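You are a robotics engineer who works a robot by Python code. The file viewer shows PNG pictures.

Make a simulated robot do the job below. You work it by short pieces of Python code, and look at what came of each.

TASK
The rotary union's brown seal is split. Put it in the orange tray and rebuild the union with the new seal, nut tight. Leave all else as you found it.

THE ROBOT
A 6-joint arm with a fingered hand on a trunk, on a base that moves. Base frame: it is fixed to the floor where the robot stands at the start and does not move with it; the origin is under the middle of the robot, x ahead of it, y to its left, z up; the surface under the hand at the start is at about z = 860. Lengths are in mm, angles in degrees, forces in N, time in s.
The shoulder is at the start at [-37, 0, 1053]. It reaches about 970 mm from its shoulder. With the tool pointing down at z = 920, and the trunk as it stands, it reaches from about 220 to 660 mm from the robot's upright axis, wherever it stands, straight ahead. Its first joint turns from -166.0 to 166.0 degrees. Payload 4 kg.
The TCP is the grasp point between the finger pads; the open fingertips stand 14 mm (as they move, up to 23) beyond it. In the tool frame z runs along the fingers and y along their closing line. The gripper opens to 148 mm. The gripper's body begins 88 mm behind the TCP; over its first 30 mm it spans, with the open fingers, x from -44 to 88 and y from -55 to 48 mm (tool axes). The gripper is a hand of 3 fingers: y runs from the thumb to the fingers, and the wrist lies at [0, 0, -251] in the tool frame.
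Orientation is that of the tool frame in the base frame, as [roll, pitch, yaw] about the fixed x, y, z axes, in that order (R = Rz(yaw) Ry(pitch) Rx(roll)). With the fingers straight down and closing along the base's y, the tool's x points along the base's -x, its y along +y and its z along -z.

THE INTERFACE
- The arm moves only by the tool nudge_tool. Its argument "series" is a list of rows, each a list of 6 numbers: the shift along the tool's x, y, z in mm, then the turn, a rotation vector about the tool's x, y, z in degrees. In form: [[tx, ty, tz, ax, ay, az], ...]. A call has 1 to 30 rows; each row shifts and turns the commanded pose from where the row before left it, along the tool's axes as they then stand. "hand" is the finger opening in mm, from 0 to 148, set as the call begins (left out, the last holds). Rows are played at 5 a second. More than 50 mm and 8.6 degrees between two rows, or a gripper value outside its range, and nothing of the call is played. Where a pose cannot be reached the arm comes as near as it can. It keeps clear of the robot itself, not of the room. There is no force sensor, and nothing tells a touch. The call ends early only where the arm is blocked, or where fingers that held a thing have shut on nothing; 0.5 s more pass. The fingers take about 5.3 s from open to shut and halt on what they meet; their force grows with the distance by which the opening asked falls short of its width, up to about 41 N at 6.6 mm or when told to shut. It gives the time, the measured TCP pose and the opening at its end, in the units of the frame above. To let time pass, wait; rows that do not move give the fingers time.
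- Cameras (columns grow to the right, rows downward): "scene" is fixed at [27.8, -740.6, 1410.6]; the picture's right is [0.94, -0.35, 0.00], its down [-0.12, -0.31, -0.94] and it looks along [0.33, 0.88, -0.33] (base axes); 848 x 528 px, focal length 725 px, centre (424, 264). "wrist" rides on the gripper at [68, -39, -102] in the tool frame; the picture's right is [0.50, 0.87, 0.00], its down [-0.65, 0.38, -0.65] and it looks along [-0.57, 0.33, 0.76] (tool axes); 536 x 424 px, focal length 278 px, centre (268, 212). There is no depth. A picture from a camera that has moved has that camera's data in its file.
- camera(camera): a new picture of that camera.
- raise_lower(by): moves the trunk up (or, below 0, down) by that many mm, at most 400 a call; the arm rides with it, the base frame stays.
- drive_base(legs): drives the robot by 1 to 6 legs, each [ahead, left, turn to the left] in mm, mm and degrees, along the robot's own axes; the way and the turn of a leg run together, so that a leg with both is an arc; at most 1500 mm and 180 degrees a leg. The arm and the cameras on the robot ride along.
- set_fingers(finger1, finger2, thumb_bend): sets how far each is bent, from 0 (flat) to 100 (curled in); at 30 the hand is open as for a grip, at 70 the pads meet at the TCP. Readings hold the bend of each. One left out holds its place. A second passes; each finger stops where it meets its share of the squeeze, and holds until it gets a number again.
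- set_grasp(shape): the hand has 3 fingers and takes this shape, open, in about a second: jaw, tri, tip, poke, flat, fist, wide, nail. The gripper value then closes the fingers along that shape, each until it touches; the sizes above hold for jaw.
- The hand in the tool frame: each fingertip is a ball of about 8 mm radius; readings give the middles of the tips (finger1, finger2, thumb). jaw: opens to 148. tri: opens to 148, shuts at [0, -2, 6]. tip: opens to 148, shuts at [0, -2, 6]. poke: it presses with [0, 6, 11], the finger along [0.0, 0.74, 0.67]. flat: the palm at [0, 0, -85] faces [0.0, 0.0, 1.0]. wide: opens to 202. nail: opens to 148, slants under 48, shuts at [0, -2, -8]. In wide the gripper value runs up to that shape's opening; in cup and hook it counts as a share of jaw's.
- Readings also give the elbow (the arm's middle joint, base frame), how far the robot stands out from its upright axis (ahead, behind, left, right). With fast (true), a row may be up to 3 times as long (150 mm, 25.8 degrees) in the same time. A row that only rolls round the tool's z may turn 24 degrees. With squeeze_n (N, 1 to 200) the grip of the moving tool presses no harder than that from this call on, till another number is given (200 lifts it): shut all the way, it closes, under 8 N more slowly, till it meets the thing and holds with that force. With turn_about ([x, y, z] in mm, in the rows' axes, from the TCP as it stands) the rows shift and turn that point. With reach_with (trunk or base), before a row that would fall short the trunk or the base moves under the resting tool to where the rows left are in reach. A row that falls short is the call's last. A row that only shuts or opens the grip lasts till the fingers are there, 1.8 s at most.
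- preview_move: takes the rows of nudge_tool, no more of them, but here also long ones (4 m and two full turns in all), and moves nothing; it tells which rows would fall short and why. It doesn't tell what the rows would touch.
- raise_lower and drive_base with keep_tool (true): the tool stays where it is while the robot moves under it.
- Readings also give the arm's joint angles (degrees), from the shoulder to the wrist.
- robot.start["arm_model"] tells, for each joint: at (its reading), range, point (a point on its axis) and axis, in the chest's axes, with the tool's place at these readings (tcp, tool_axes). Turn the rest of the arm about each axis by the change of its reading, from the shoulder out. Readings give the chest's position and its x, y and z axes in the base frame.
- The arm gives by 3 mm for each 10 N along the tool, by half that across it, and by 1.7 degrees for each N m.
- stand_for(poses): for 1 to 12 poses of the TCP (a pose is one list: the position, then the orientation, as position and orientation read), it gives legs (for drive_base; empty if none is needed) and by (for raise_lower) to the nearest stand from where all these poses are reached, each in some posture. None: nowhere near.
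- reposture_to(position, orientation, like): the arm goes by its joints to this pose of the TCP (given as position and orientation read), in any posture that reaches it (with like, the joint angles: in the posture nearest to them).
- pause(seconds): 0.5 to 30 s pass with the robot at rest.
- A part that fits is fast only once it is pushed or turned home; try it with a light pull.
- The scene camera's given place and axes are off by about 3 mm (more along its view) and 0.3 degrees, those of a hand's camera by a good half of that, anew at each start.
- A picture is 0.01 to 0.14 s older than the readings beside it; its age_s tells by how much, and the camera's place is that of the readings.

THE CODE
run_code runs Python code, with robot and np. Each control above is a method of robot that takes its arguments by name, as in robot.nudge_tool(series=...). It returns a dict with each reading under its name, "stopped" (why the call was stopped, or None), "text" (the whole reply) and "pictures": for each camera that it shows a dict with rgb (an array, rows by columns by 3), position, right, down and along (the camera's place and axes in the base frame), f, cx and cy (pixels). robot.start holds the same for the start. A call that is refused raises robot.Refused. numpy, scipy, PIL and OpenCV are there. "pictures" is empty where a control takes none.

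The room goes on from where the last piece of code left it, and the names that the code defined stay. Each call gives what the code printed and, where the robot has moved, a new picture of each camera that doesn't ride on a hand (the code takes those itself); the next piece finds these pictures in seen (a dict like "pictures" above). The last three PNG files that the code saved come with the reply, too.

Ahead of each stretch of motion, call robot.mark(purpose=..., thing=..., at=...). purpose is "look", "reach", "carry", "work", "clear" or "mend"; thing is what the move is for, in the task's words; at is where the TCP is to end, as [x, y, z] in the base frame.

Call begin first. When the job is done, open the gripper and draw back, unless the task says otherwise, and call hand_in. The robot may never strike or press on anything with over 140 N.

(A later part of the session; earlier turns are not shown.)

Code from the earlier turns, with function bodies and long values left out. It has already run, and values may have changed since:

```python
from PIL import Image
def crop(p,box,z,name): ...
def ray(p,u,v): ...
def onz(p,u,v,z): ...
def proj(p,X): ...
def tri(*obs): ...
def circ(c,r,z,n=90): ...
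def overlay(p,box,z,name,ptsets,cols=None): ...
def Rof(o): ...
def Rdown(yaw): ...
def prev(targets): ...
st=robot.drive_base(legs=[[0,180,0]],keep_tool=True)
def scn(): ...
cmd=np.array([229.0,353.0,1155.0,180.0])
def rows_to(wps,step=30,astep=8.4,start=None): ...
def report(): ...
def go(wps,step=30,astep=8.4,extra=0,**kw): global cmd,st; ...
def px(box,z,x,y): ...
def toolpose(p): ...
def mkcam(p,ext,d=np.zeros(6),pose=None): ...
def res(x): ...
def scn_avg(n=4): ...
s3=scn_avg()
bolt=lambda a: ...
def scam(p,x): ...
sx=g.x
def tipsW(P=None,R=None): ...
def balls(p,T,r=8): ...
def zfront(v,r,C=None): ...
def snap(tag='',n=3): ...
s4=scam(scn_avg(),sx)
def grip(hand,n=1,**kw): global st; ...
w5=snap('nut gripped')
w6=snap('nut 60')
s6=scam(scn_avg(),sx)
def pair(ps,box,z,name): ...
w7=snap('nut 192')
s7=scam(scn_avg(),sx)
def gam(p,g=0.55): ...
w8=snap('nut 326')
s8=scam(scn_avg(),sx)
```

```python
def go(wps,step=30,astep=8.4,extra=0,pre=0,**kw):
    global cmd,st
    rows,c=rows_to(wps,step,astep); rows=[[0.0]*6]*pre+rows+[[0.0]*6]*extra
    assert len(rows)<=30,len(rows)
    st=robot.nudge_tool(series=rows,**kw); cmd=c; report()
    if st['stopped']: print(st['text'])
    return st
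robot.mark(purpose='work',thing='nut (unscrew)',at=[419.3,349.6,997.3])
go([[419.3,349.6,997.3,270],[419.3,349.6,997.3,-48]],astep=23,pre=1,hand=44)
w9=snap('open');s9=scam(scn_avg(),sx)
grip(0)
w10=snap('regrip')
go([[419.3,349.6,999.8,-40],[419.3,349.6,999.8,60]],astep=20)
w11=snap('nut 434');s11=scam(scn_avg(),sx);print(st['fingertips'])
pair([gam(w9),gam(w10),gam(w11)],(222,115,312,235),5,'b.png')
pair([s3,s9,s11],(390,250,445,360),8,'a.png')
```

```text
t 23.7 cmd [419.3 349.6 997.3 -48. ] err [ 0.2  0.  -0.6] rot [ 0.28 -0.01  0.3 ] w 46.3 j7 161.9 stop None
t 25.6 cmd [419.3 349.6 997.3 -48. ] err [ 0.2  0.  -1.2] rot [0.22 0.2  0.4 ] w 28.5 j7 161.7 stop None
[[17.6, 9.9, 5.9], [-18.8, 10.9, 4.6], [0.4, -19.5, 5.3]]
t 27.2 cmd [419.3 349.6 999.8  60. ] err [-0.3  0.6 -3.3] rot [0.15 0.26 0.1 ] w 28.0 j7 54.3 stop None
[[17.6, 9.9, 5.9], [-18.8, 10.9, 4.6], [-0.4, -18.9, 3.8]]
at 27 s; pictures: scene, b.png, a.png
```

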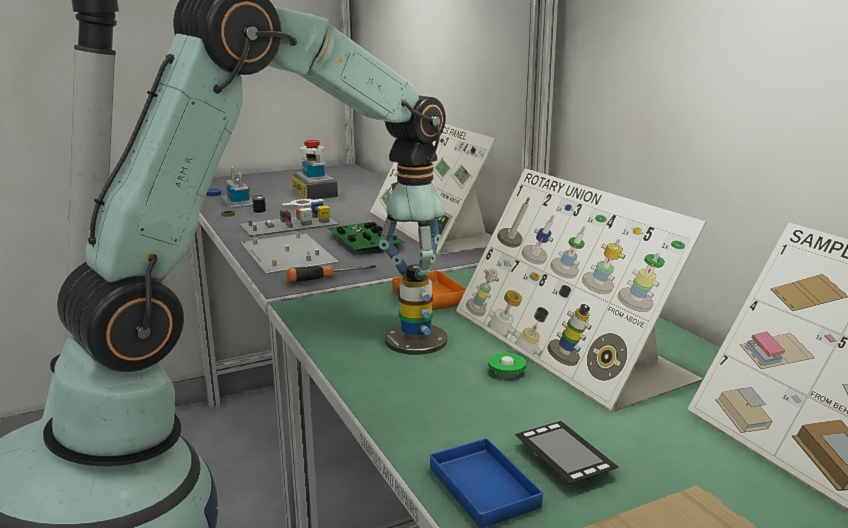

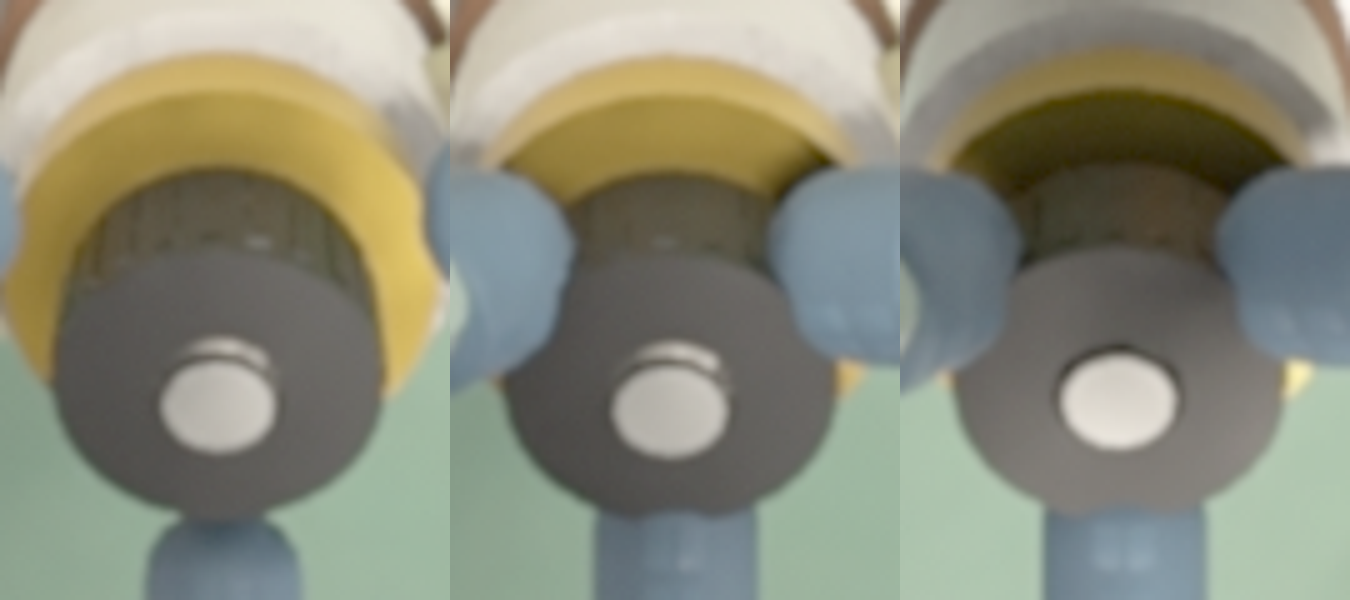

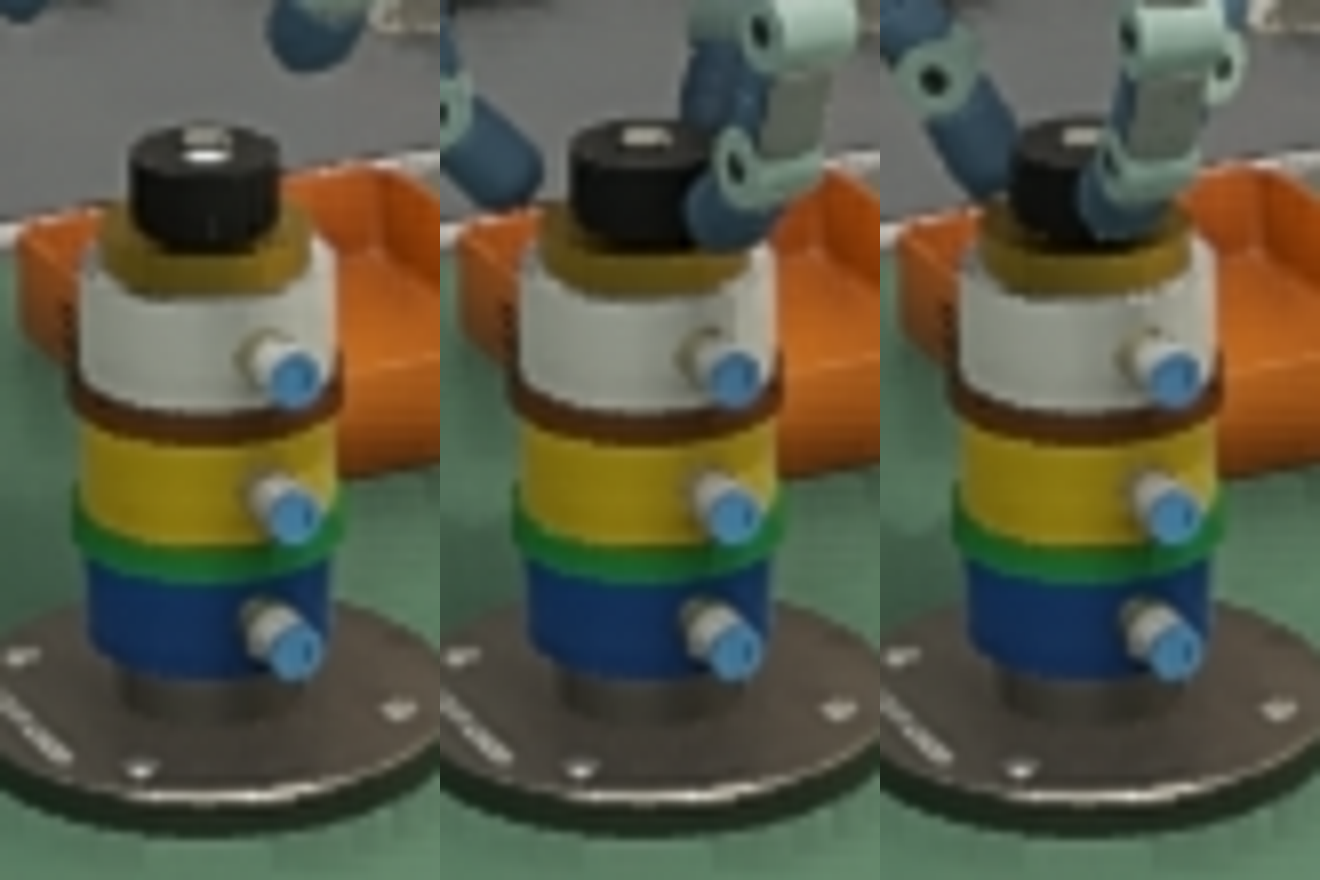

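```python
go([[419.3,349.6,1000.3,68],[419.3,349.6,1000.3,180]],astep=20)
w12=snap('nut 554');s12=scam(scn_avg(),sx);print(st['fingertips'])
pair([gam(w10),gam(w11),gam(w12)],(222,115,312,235),5,'b.png')
pair([s9,s11,s12],(390,250,445,330),8,'a.png')
```

```text
t 29.0 cmd [ 419.3  349.6 1000.3  180. ] err [-1.7 -0.9 -2.7] rot [0.1 0.3 0.1] w 28.4 j7 -65.8 stop None
[[17.6, 9.9, 5.9], [-18.8, 10.9, 4.6], [-0.4, -18.9, 3.8]]
at 29 s; pictures: scene, b.png, a.png
```

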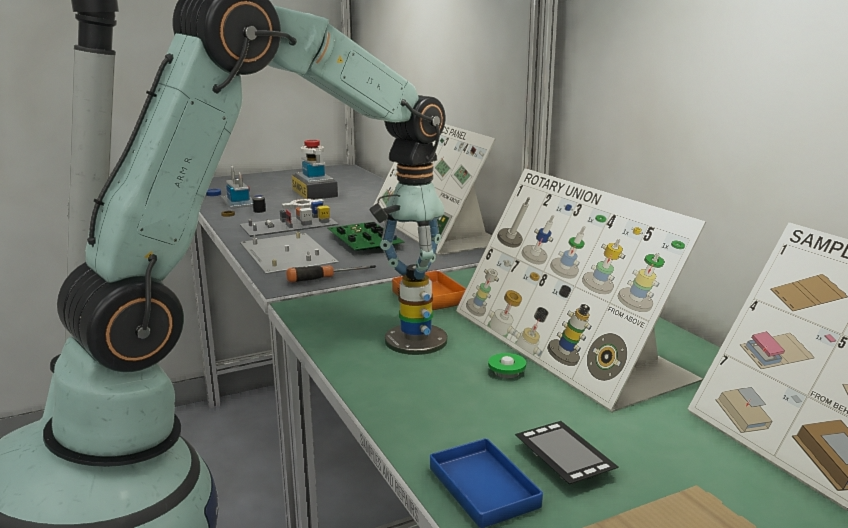

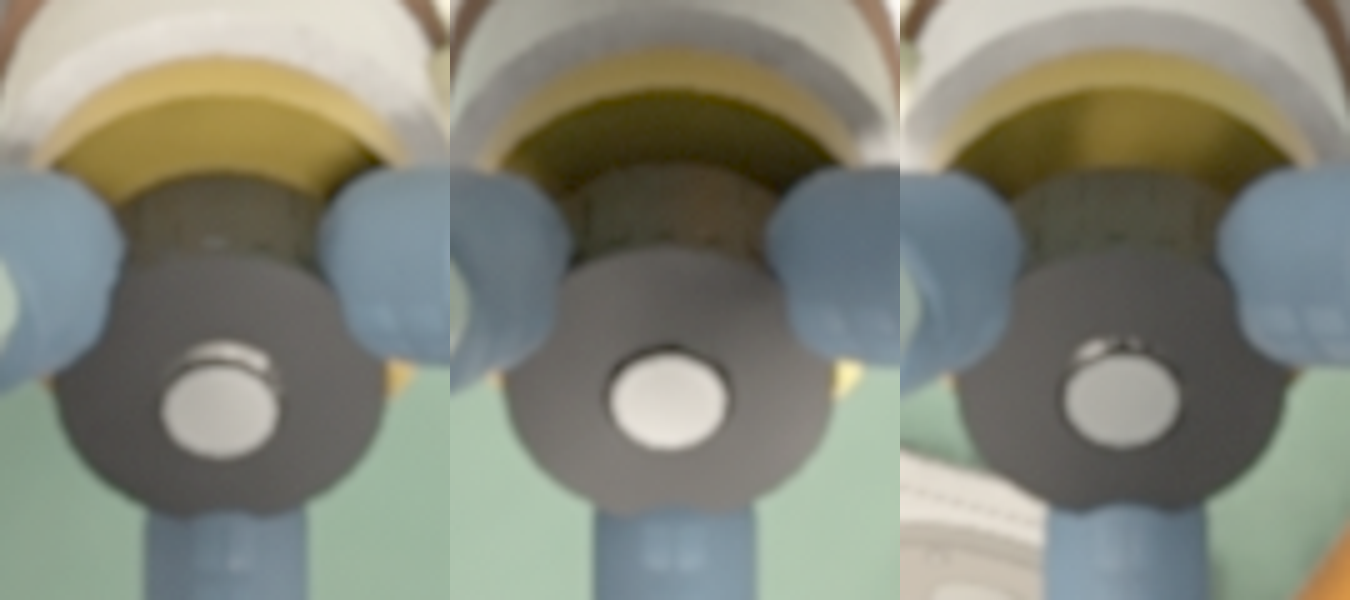

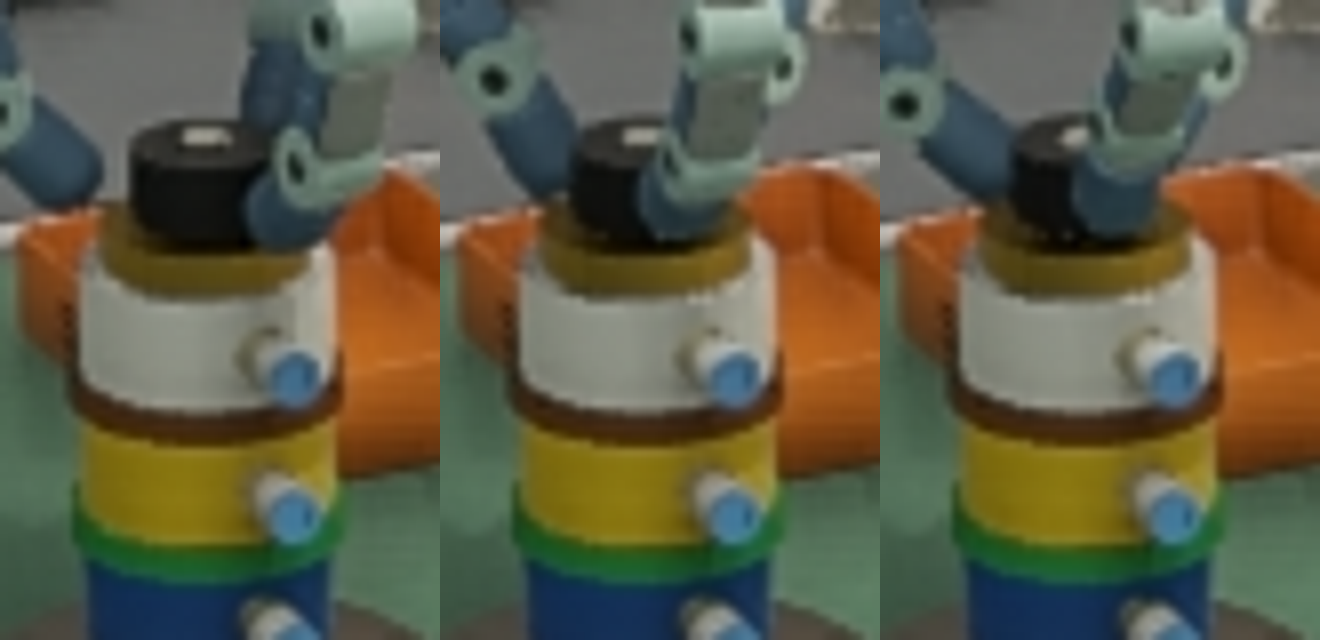

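```python
go([[419.3,349.6,1000.3,270],[419.3,349.6,1001,278]],astep=20)
w13=snap('nut 652');s13=scam(scn_avg(),sx);print(st['fingertips'])
pair([gam(w11),gam(w12),gam(w13)],(222,115,312,235),5,'b.png')
pair([s8,s12,s13],(390,250,445,330),8,'a.png')
```

```text
t 30.8 cmd [ 419.3  349.6 1001.   278. ] err [-0.1 -1.3 -3.1] rot [0.17 0.23 0.1 ] w 28.4 j7 -163.9 stop None
[[16.6, 10.3, 5.1], [-18.8, 10.9, 4.6], [-0.4, -18.9, 3.8]]
at 31 s; pictures: scene, b.png, a.png
```

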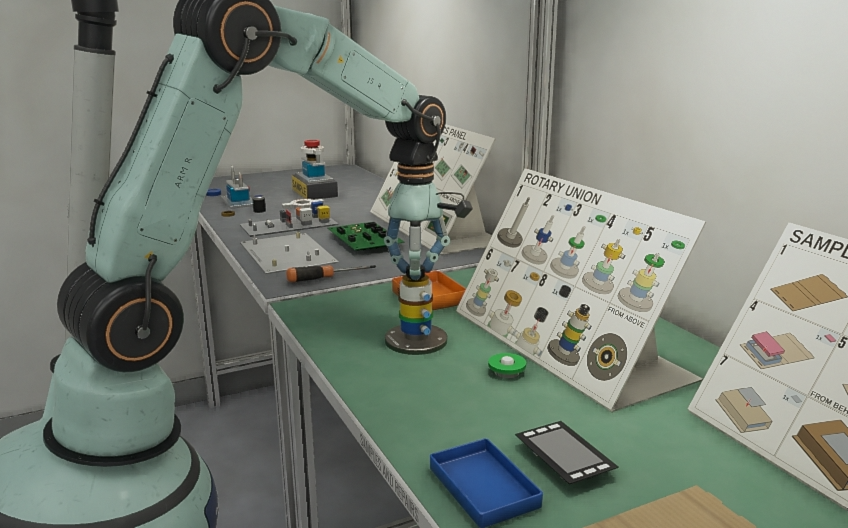

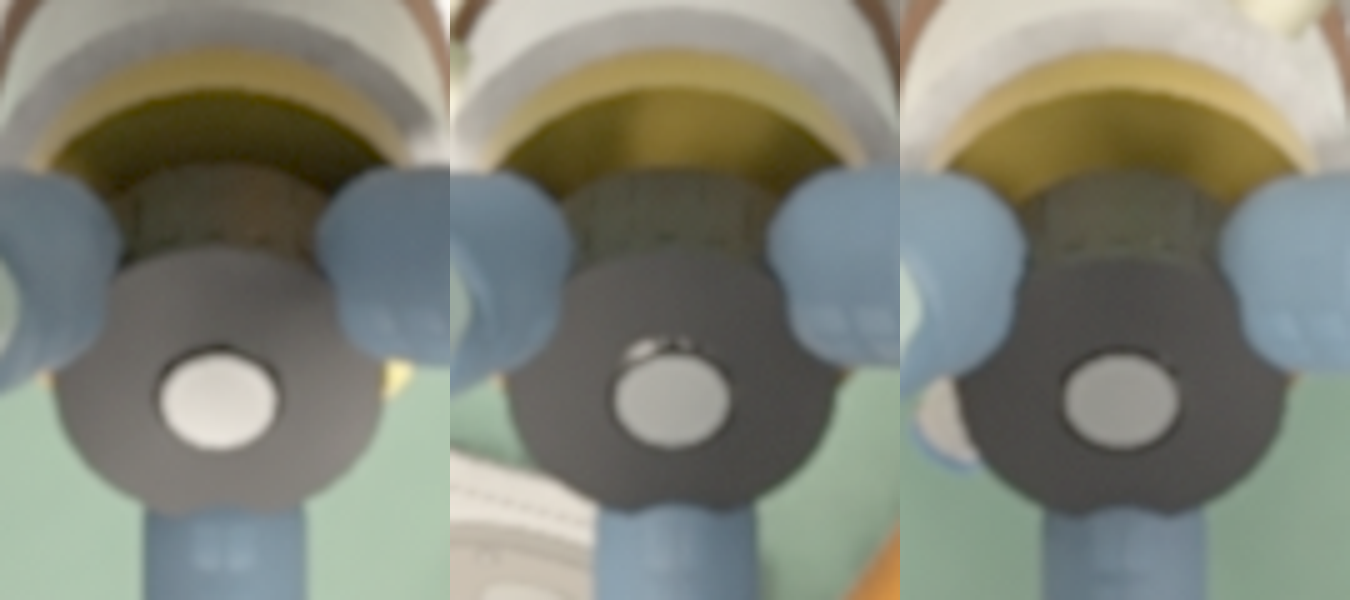

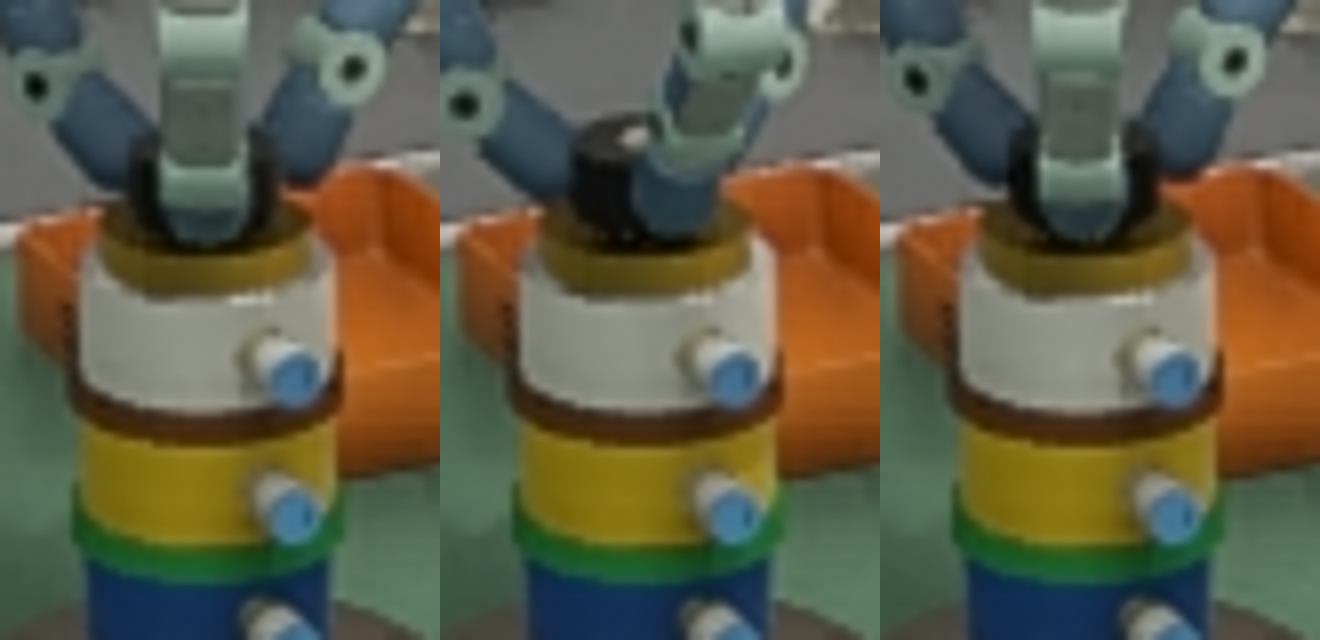

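```python
X0,Y0=419.3,349.6
robot.mark(purpose='work',thing='nut (unscrew)',at=[X0,Y0,999])
go([[X0,Y0,998.4,270],[X0,Y0,998.4,-48]],astep=23,pre=1,hand=42)
w14=snap('open');s14=scam(scn_avg(),sx)
grip(0)
w15=snap('regrip')
go([[X0,Y0,1001.4,-40],[X0,Y0,1001.4,100]],astep=20)
w16=snap('nut 800');s16=scam(scn_avg(),sx);print(st['fingertips'])
pair([gam(w14),gam(w15),gam(w16)],(222,115,312,235),5,'b.png')
pair([s9,s14,s16],(390,250,445,330),8,'a.png')
```

```text
t 35.8 cmd [419.3 349.6 998.4 -48. ] err [-0.3  0.6 -2.6] rot [0.  0.  0.2] w 43.3 j7 162.2 stop None
t 37.8 cmd [419.3 349.6 998.4 -48. ] err [-0.3  0.3 -2.8] rot [-0.07  0.07  0.2 ] w 27.9 j7 162.2 stop None
[[16.8, 10.1, 4.8], [-18.1, 9.8, 5.1], [0.4, -20.1, 4.7]]
t 39.8 cmd [ 419.3  349.6 1001.4  100. ] err [-1.2 -0.1 -3.6] rot [0.18 0.13 0.4 ] w 28.4 j7 14.0 stop None
[[17.0, 9.3, 4.4], [-16.8, 10.8, 4.8], [0.4, -20.1, 4.7]]
at 40 s; pictures: scene, b.png, a.png
```

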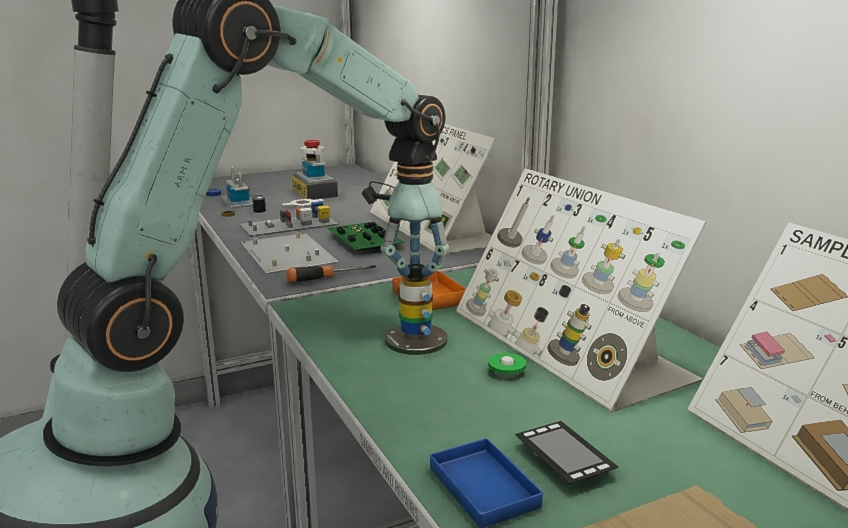

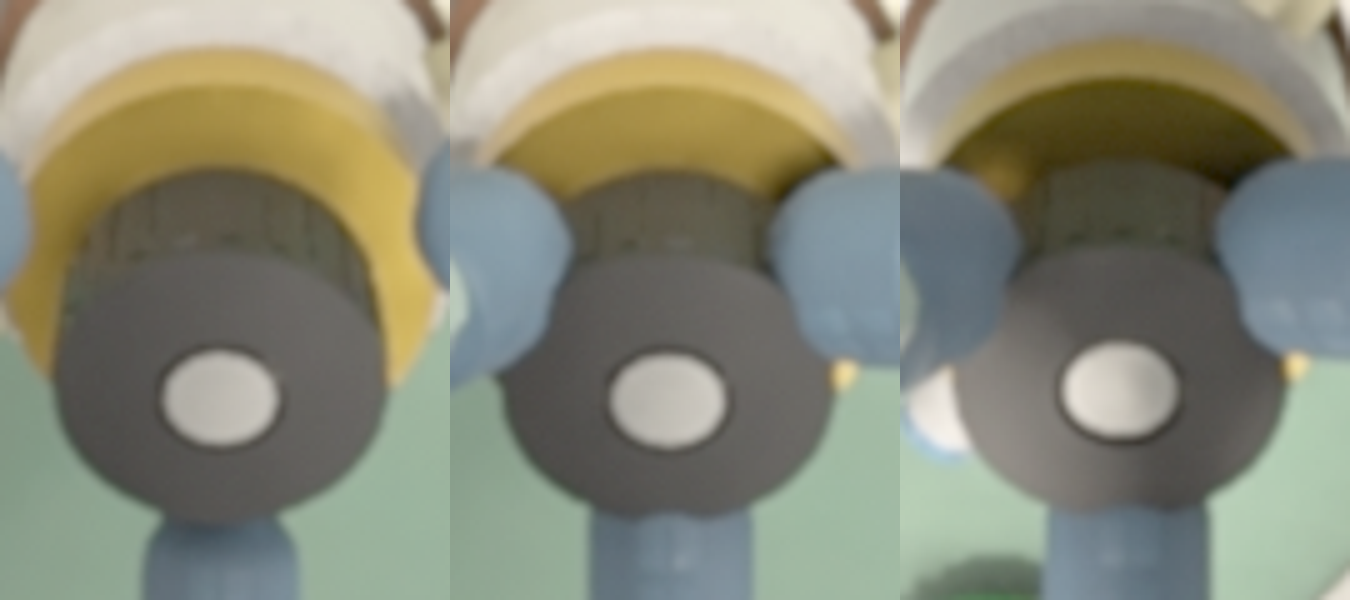

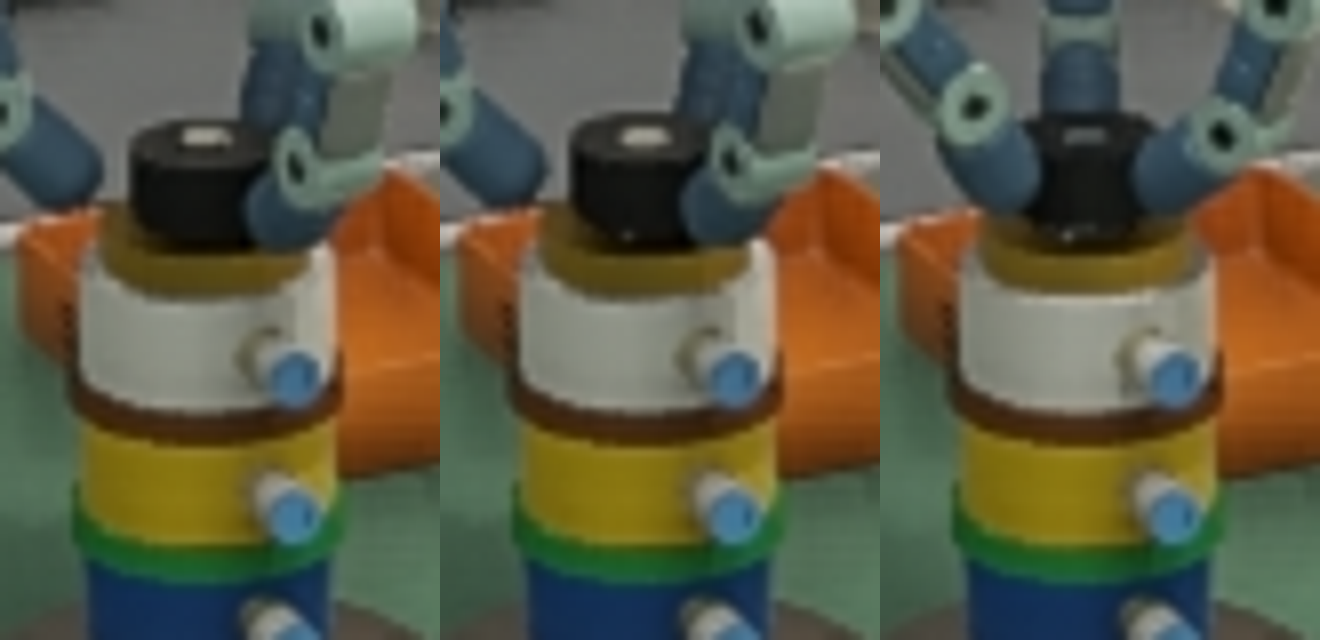

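```python
go([[X0,Y0,1002,108],[X0,Y0,1002,270],[X0,Y0,1003,278]],astep=21)
w17=snap('nut 978');s17=scam(scn_avg(),sx);print(st['fingertips'])
pair([gam(w13),gam(w16),gam(w17)],(222,115,312,235),5,'b.png')
pair([s8,s13,s17],(390,250,445,330),8,'a.png')
```

```text
t 42.2 cmd [ 419.3  349.6 1003.   278. ] err [-0.1  0.5 -4.1] rot [-0.14  0.28 -0.  ] w 27.8 j7 -163.6 stop None
[[16.6, 10.5, 5.2], [-18.0, 10.4, 5.3], [0.0, -18.6, 5.1]]
at 42 s; pictures: scene, b.png, a.png
```

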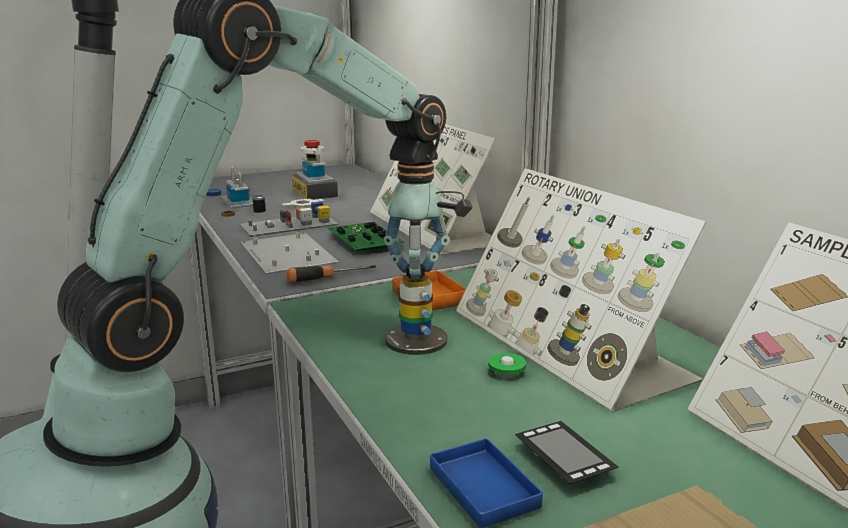

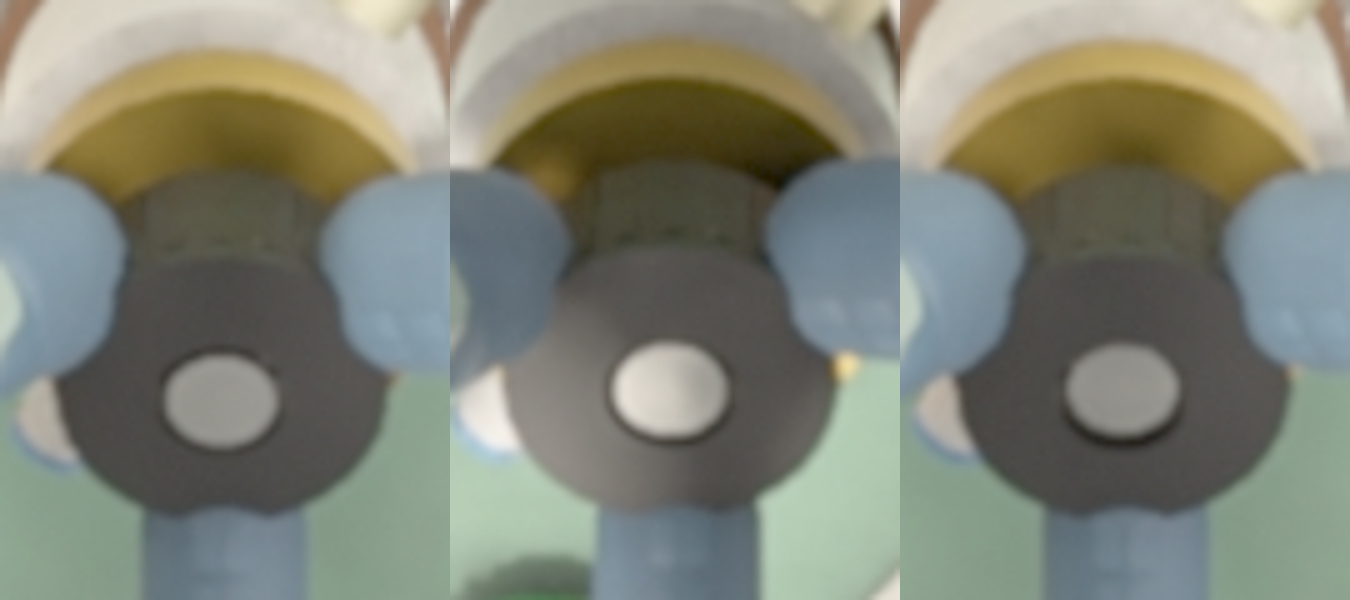

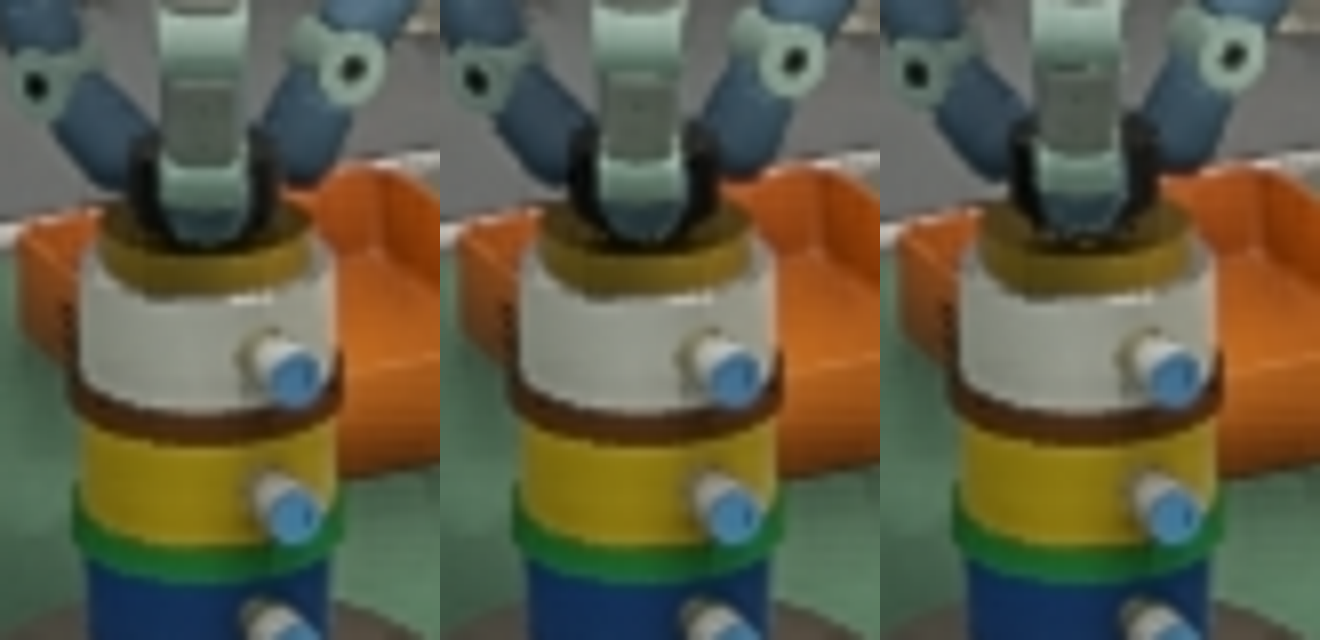

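```python
ends=[(w13,s13),(w17,s17)]
def unstroke(k):
    zg=996+1.3*k
    robot.mark(purpose='work',thing='nut (unscrew)',at=[X0,Y0,zg+1.3])
    go([[X0,Y0,zg,270],[X0,Y0,zg,-48]],astep=23,pre=1,hand=42)
    a=snap('open %d'%k)
    go([[X0,Y0,zg,-48]],hand=0)
    go([[X0,Y0,zg+2,-40],[X0,Y0,zg+2,270],[X0,Y0,zg+4.3,278]],astep=22.5)
    ends.append((snap('end %d'%k),scam(scn_avg(),sx)))
    pair([gam(ends[-2][0]),gam(a),gam(ends[-1][0])],(222,115,312,235),5,'b.png')
    pair([e[1] for e in ends[-3:]],(390,250,445,330),8,'a.png')
unstroke(3)
```

```text
t 46.6 cmd [419.3 349.6 999.9 -48. ] err [-1.3 -0.2 -0.5] rot [ 0.13 -0.15  0.3 ] w 43.3 j7 162.1 stop None
t 48.1 cmd [419.3 349.6 999.9 -48. ] err [ 0.5 -0.8 -1.4] rot [ 0.21 -0.08  0.1 ] w 28.1 j7 162.2 stop None
t 51.7 cmd [ 419.3  349.6 1004.2  278. ] err [ 0.3 -0.3 -3. ] rot [-0.06  0.4   0.3 ] w 28.0 j7 -164.0 stop None
at 52 s; pictures: scene, b.png, a.png
```

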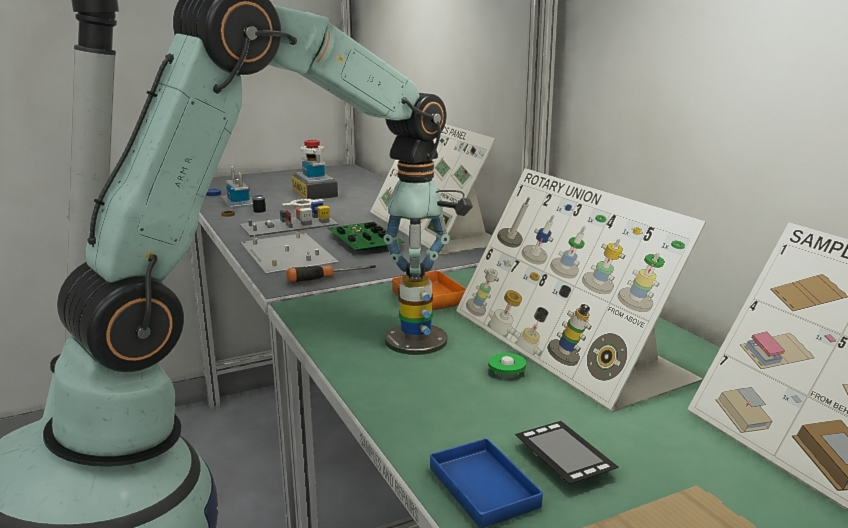

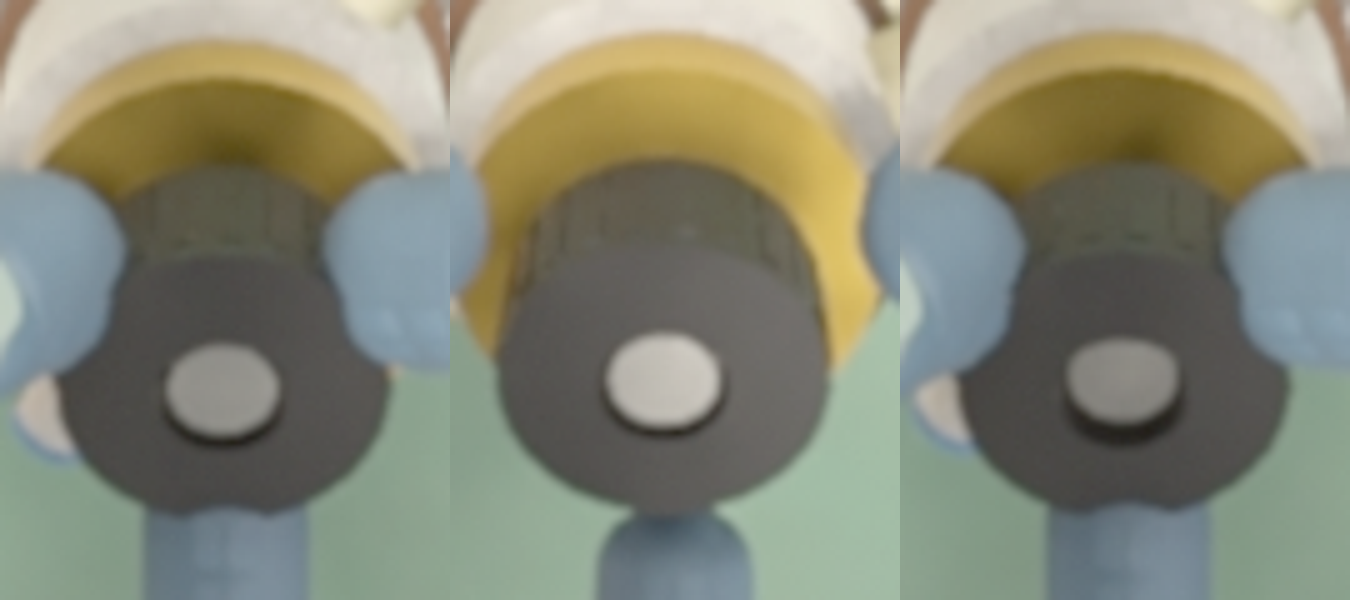

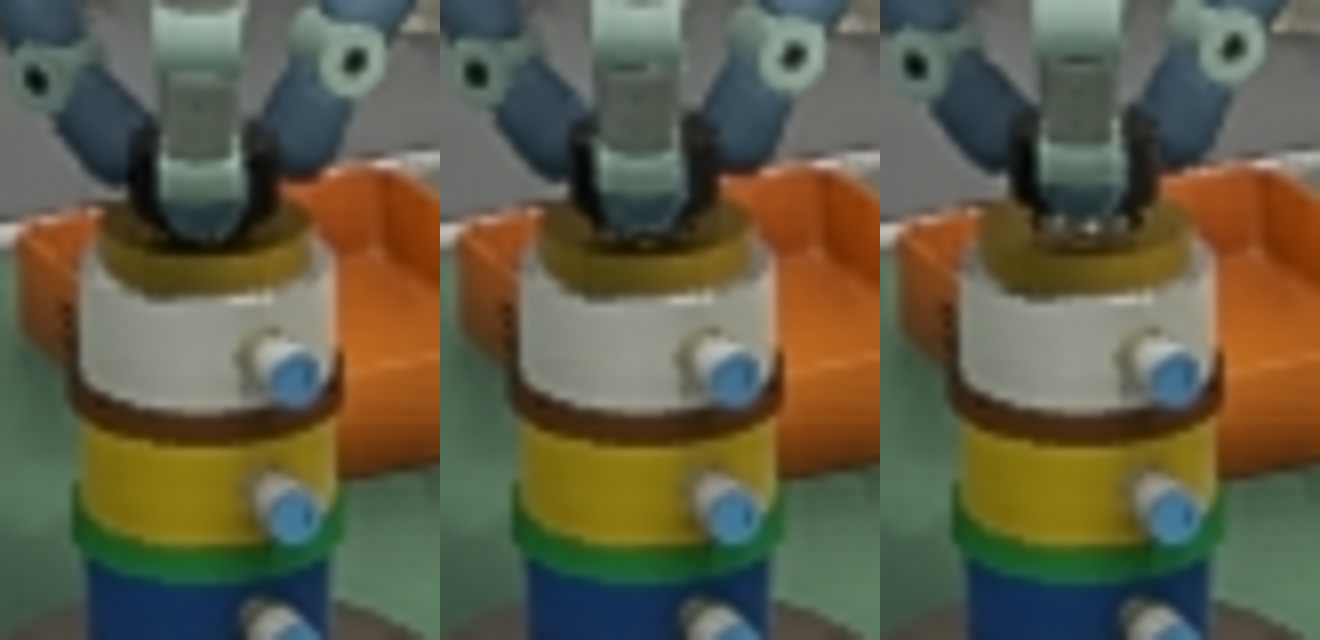

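```python
unstroke(4)
```

```text
t 56.1 cmd [ 419.3  349.6 1001.2  -48. ] err [ 0.2 -0.3  0.4] rot [0.01 0.14 0.2 ] w 42.1 j7 162.1 stop None
t 57.6 cmd [ 419.3  349.6 1001.2  -48. ] err [ 0.2  0.  -0.4] rot [-0.05  0.36  0.2 ] w 27.7 j7 162.2 stop None
t 61.3 cmd [ 419.3  349.6 1005.5  278. ] err [-1.6 -0.1  0.1] rot [0.07 0.21 0.6 ] w 27.5 j7 -164.3 stop None
at 61 s; pictures: scene, b.png, a.png
```

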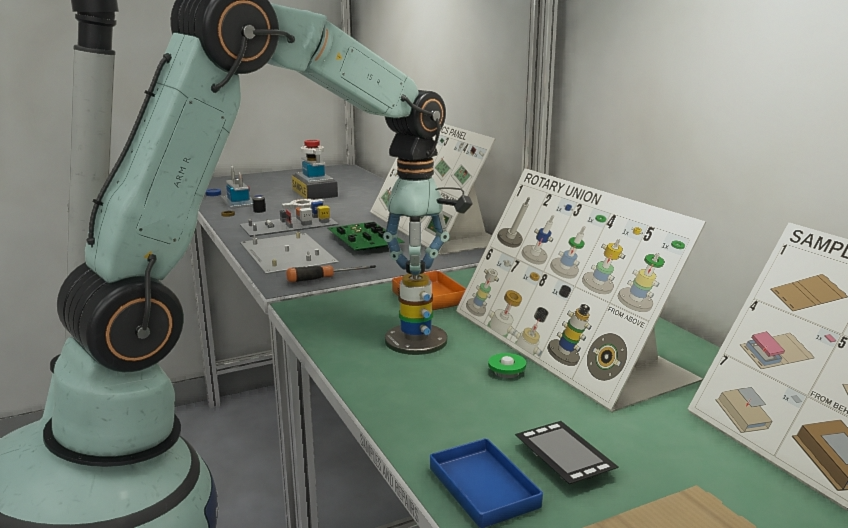

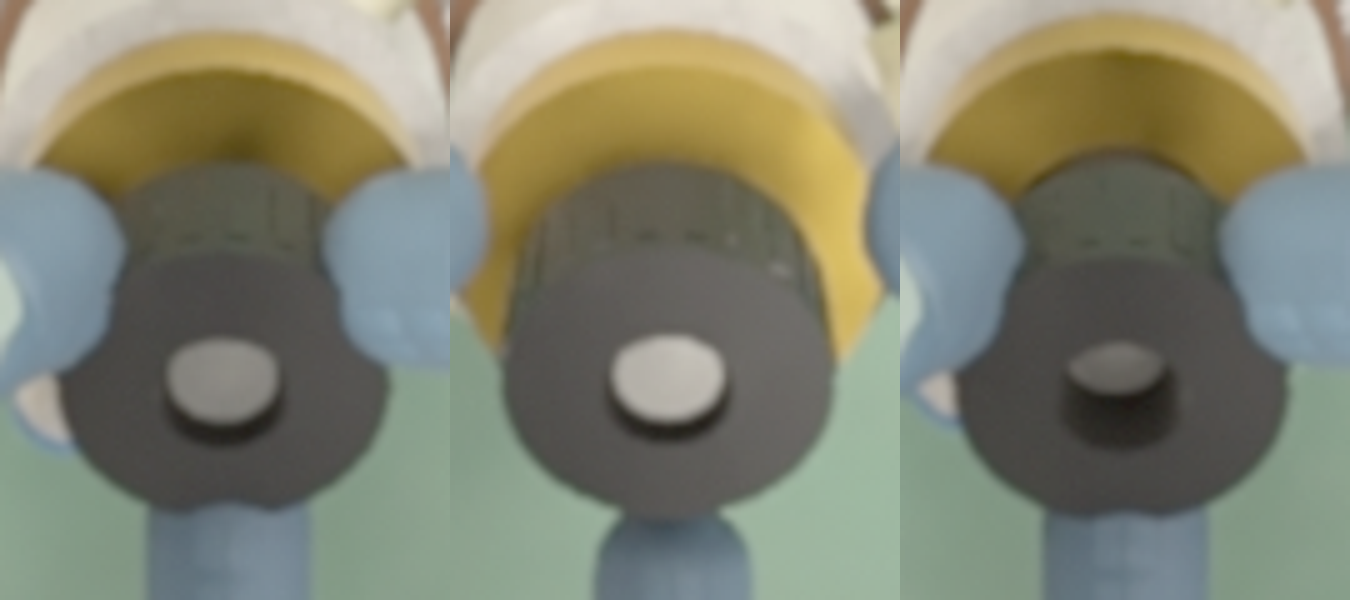

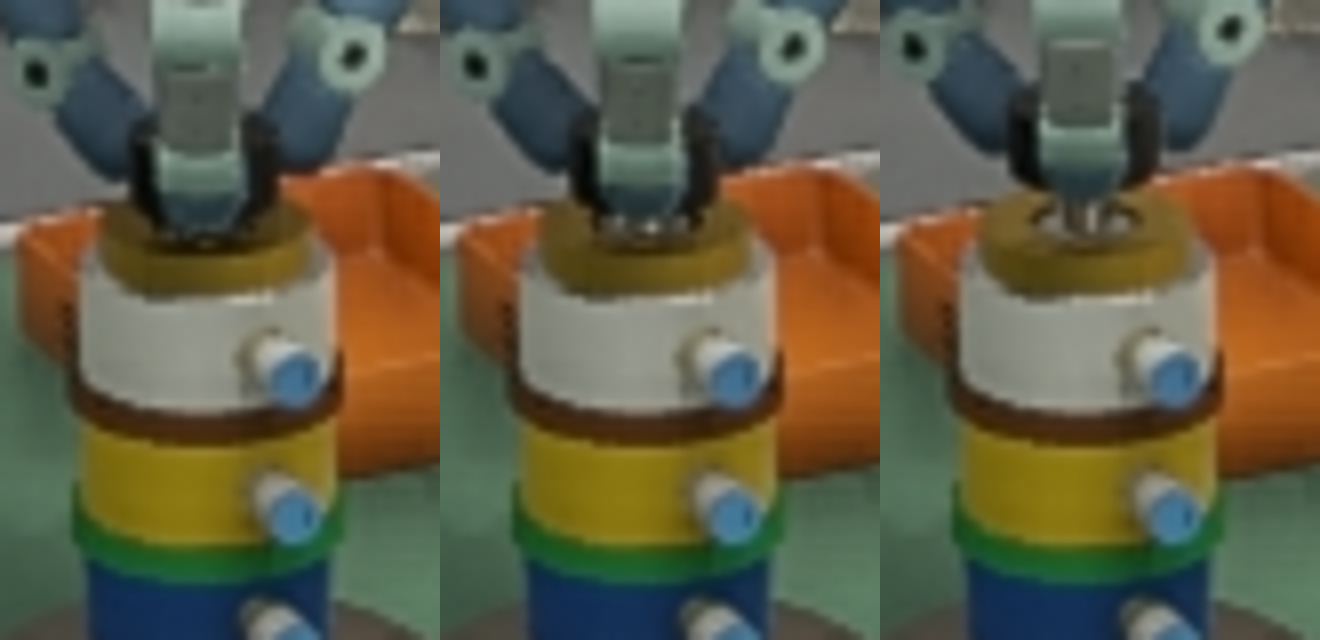

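```python
def flow(pts,yaw=None,vmax=38,v0=9,v1=7,acc=9,rad=30,yspan=(0,1)):
    """rounded, eased path from the commanded pose through pts; gives one waypoint per row"""
    P=[cmd[:3].copy()]+[np.array(p,float) for p in pts]; D=[P[0]]
    rads=rad if hasattr(rad,'__len__') else [rad]*len(P)
    for i in range(1,len(P)-1):
        a,b=P[i-1]-P[i],P[i+1]-P[i];la,lb=np.linalg.norm(a),np.linalg.norm(b)
        A=P[i]+a/la*min(rads[i-1],la/2);B=P[i]+b/lb*min(rads[i-1],lb/2)
        D+=[(1-t)**2*A+2*t*(1-t)*P[i]+t*t*B for t in np.linspace(0,1,12)]
    D=np.array(D+[P[-1]]);sl=np.r_[0,np.cumsum(np.linalg.norm(np.diff(D,axis=0),axis=1))];L=sl[-1]
    yaw=cmd[3] if yaw is None else yaw;dy=yaw-cmd[3]
    ss=np.linspace(0,L,600);v=np.minimum(vmax,np.minimum(np.sqrt(v0**2+2*acc*ss),np.sqrt(v1**2+2*acc*(L-ss))))
    if abs(dy)>1e-6:
        m=(ss>=yspan[0]*L-1)&(ss<=yspan[1]*L+1);v[m]=np.minimum(v[m],8.2*(yspan[1]-yspan[0])*L/abs(dy))
    T=np.r_[0,np.cumsum(np.diff(ss)/((v[1:]+v[:-1])/2))];n=int(np.ceil(T[-1]));sk=np.interp(np.linspace(0,T[-1],n+1)[1:],T,ss)
    return [[*(np.interp(x,sl,D[:,j]) for j in range(3)),cmd[3]+dy*np.clip((x/L-yspan[0])/(yspan[1]-yspan[0]),0,1),49] for x in sk]
YW=215.3
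NUT=(305,320);BRS=(315,222);WHT=(405,212)
robot.mark(purpose='carry',thing='nut',at=[*NUT,878])
go([[X0,Y0,1026,278,7]])
wa=snap('nut lifted');sa=scam(scn_avg(),sx)
pair([gam(wa)],(185,40,350,260),4,'b.png')
pair([sa],(380,220,455,350),8,'a.png')
```

```text
t 63.0 cmd [ 419.3  349.6 1026.   278. ] err [-0.6  0.6 -0.7] rot [-0.03  0.2   0.3 ] w 27.6 j7 -164.0 stop None
at 63 s; pictures: scene, b.png, a.png
```

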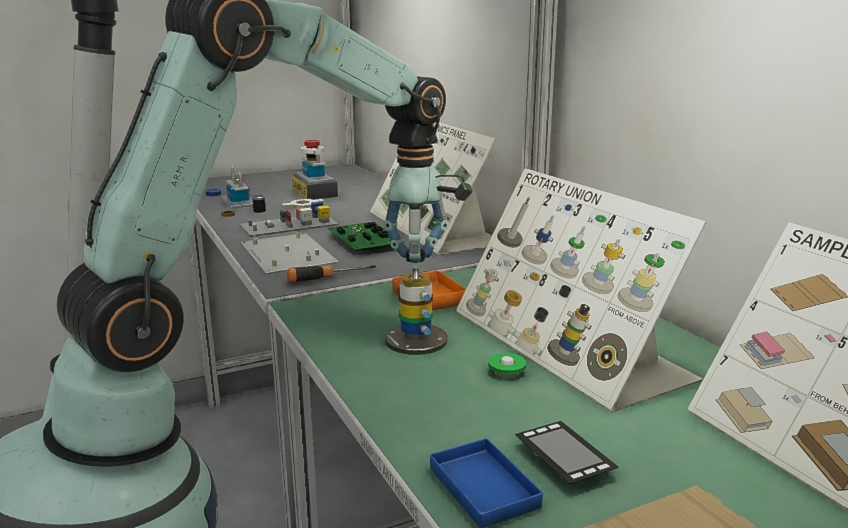

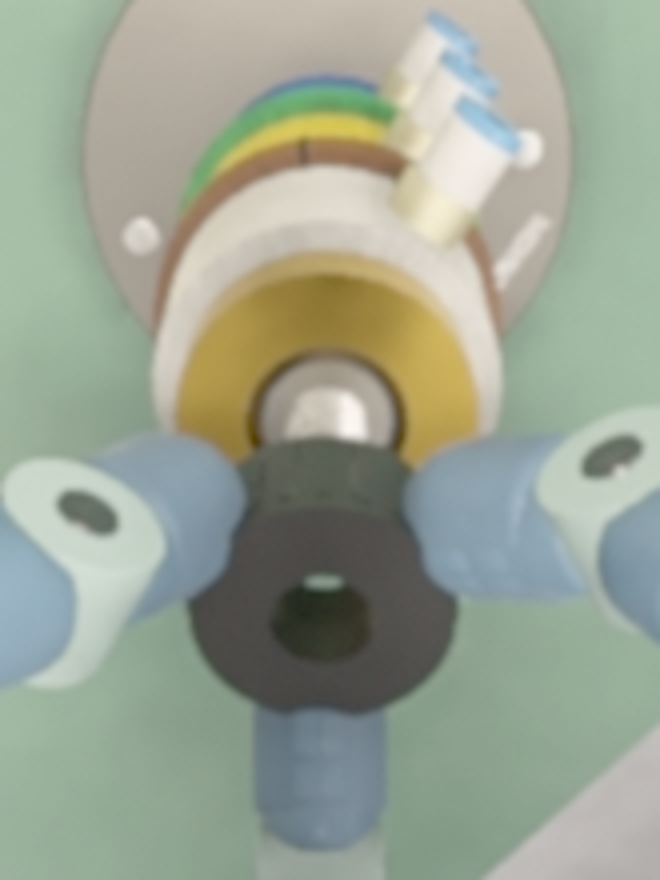

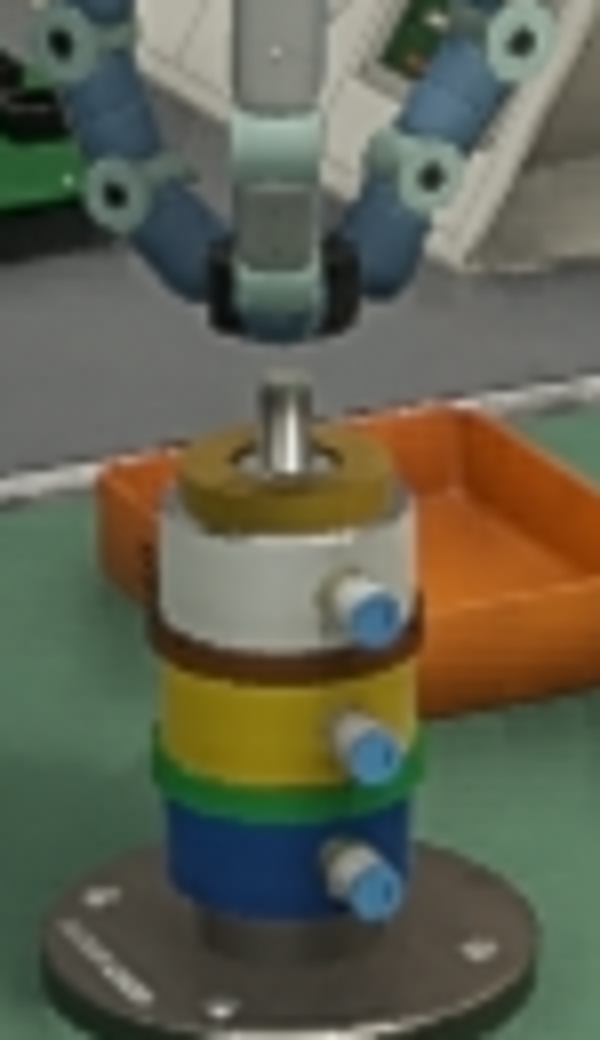

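```python
go(flow([[320,324,1024],[*NUT,930],[*NUT,877.8]],yaw=YW,v1=3,rad=[60,20],yspan=(0,.85)))
wb=snap('nut down');sb=scam(scn_avg(),sx);print(st['fingertips'])
pair([gam(wa),gam(wb)],(185,40,350,260),4,'b.png')
u,v=proj(sb,[*NUT,880]).astype(int);overlay(sb,(u-45,v-60,u+45,v+35),8,'a.png',[circ(NUT,15.5,859)])
```

```text
t 65.6 cmd [305.  320.  877.8 215.3] err [-0.4 -2.  -1.3] rot [0.16 0.12 0.4 ] w 27.6 j7 -96.3 stop None
[[16.4, 9.8, 4.0], [-17.8, 9.8, 4.7], [-0.3, -19.2, 4.6]]
at 66 s; pictures: scene, b.png, a.png
```

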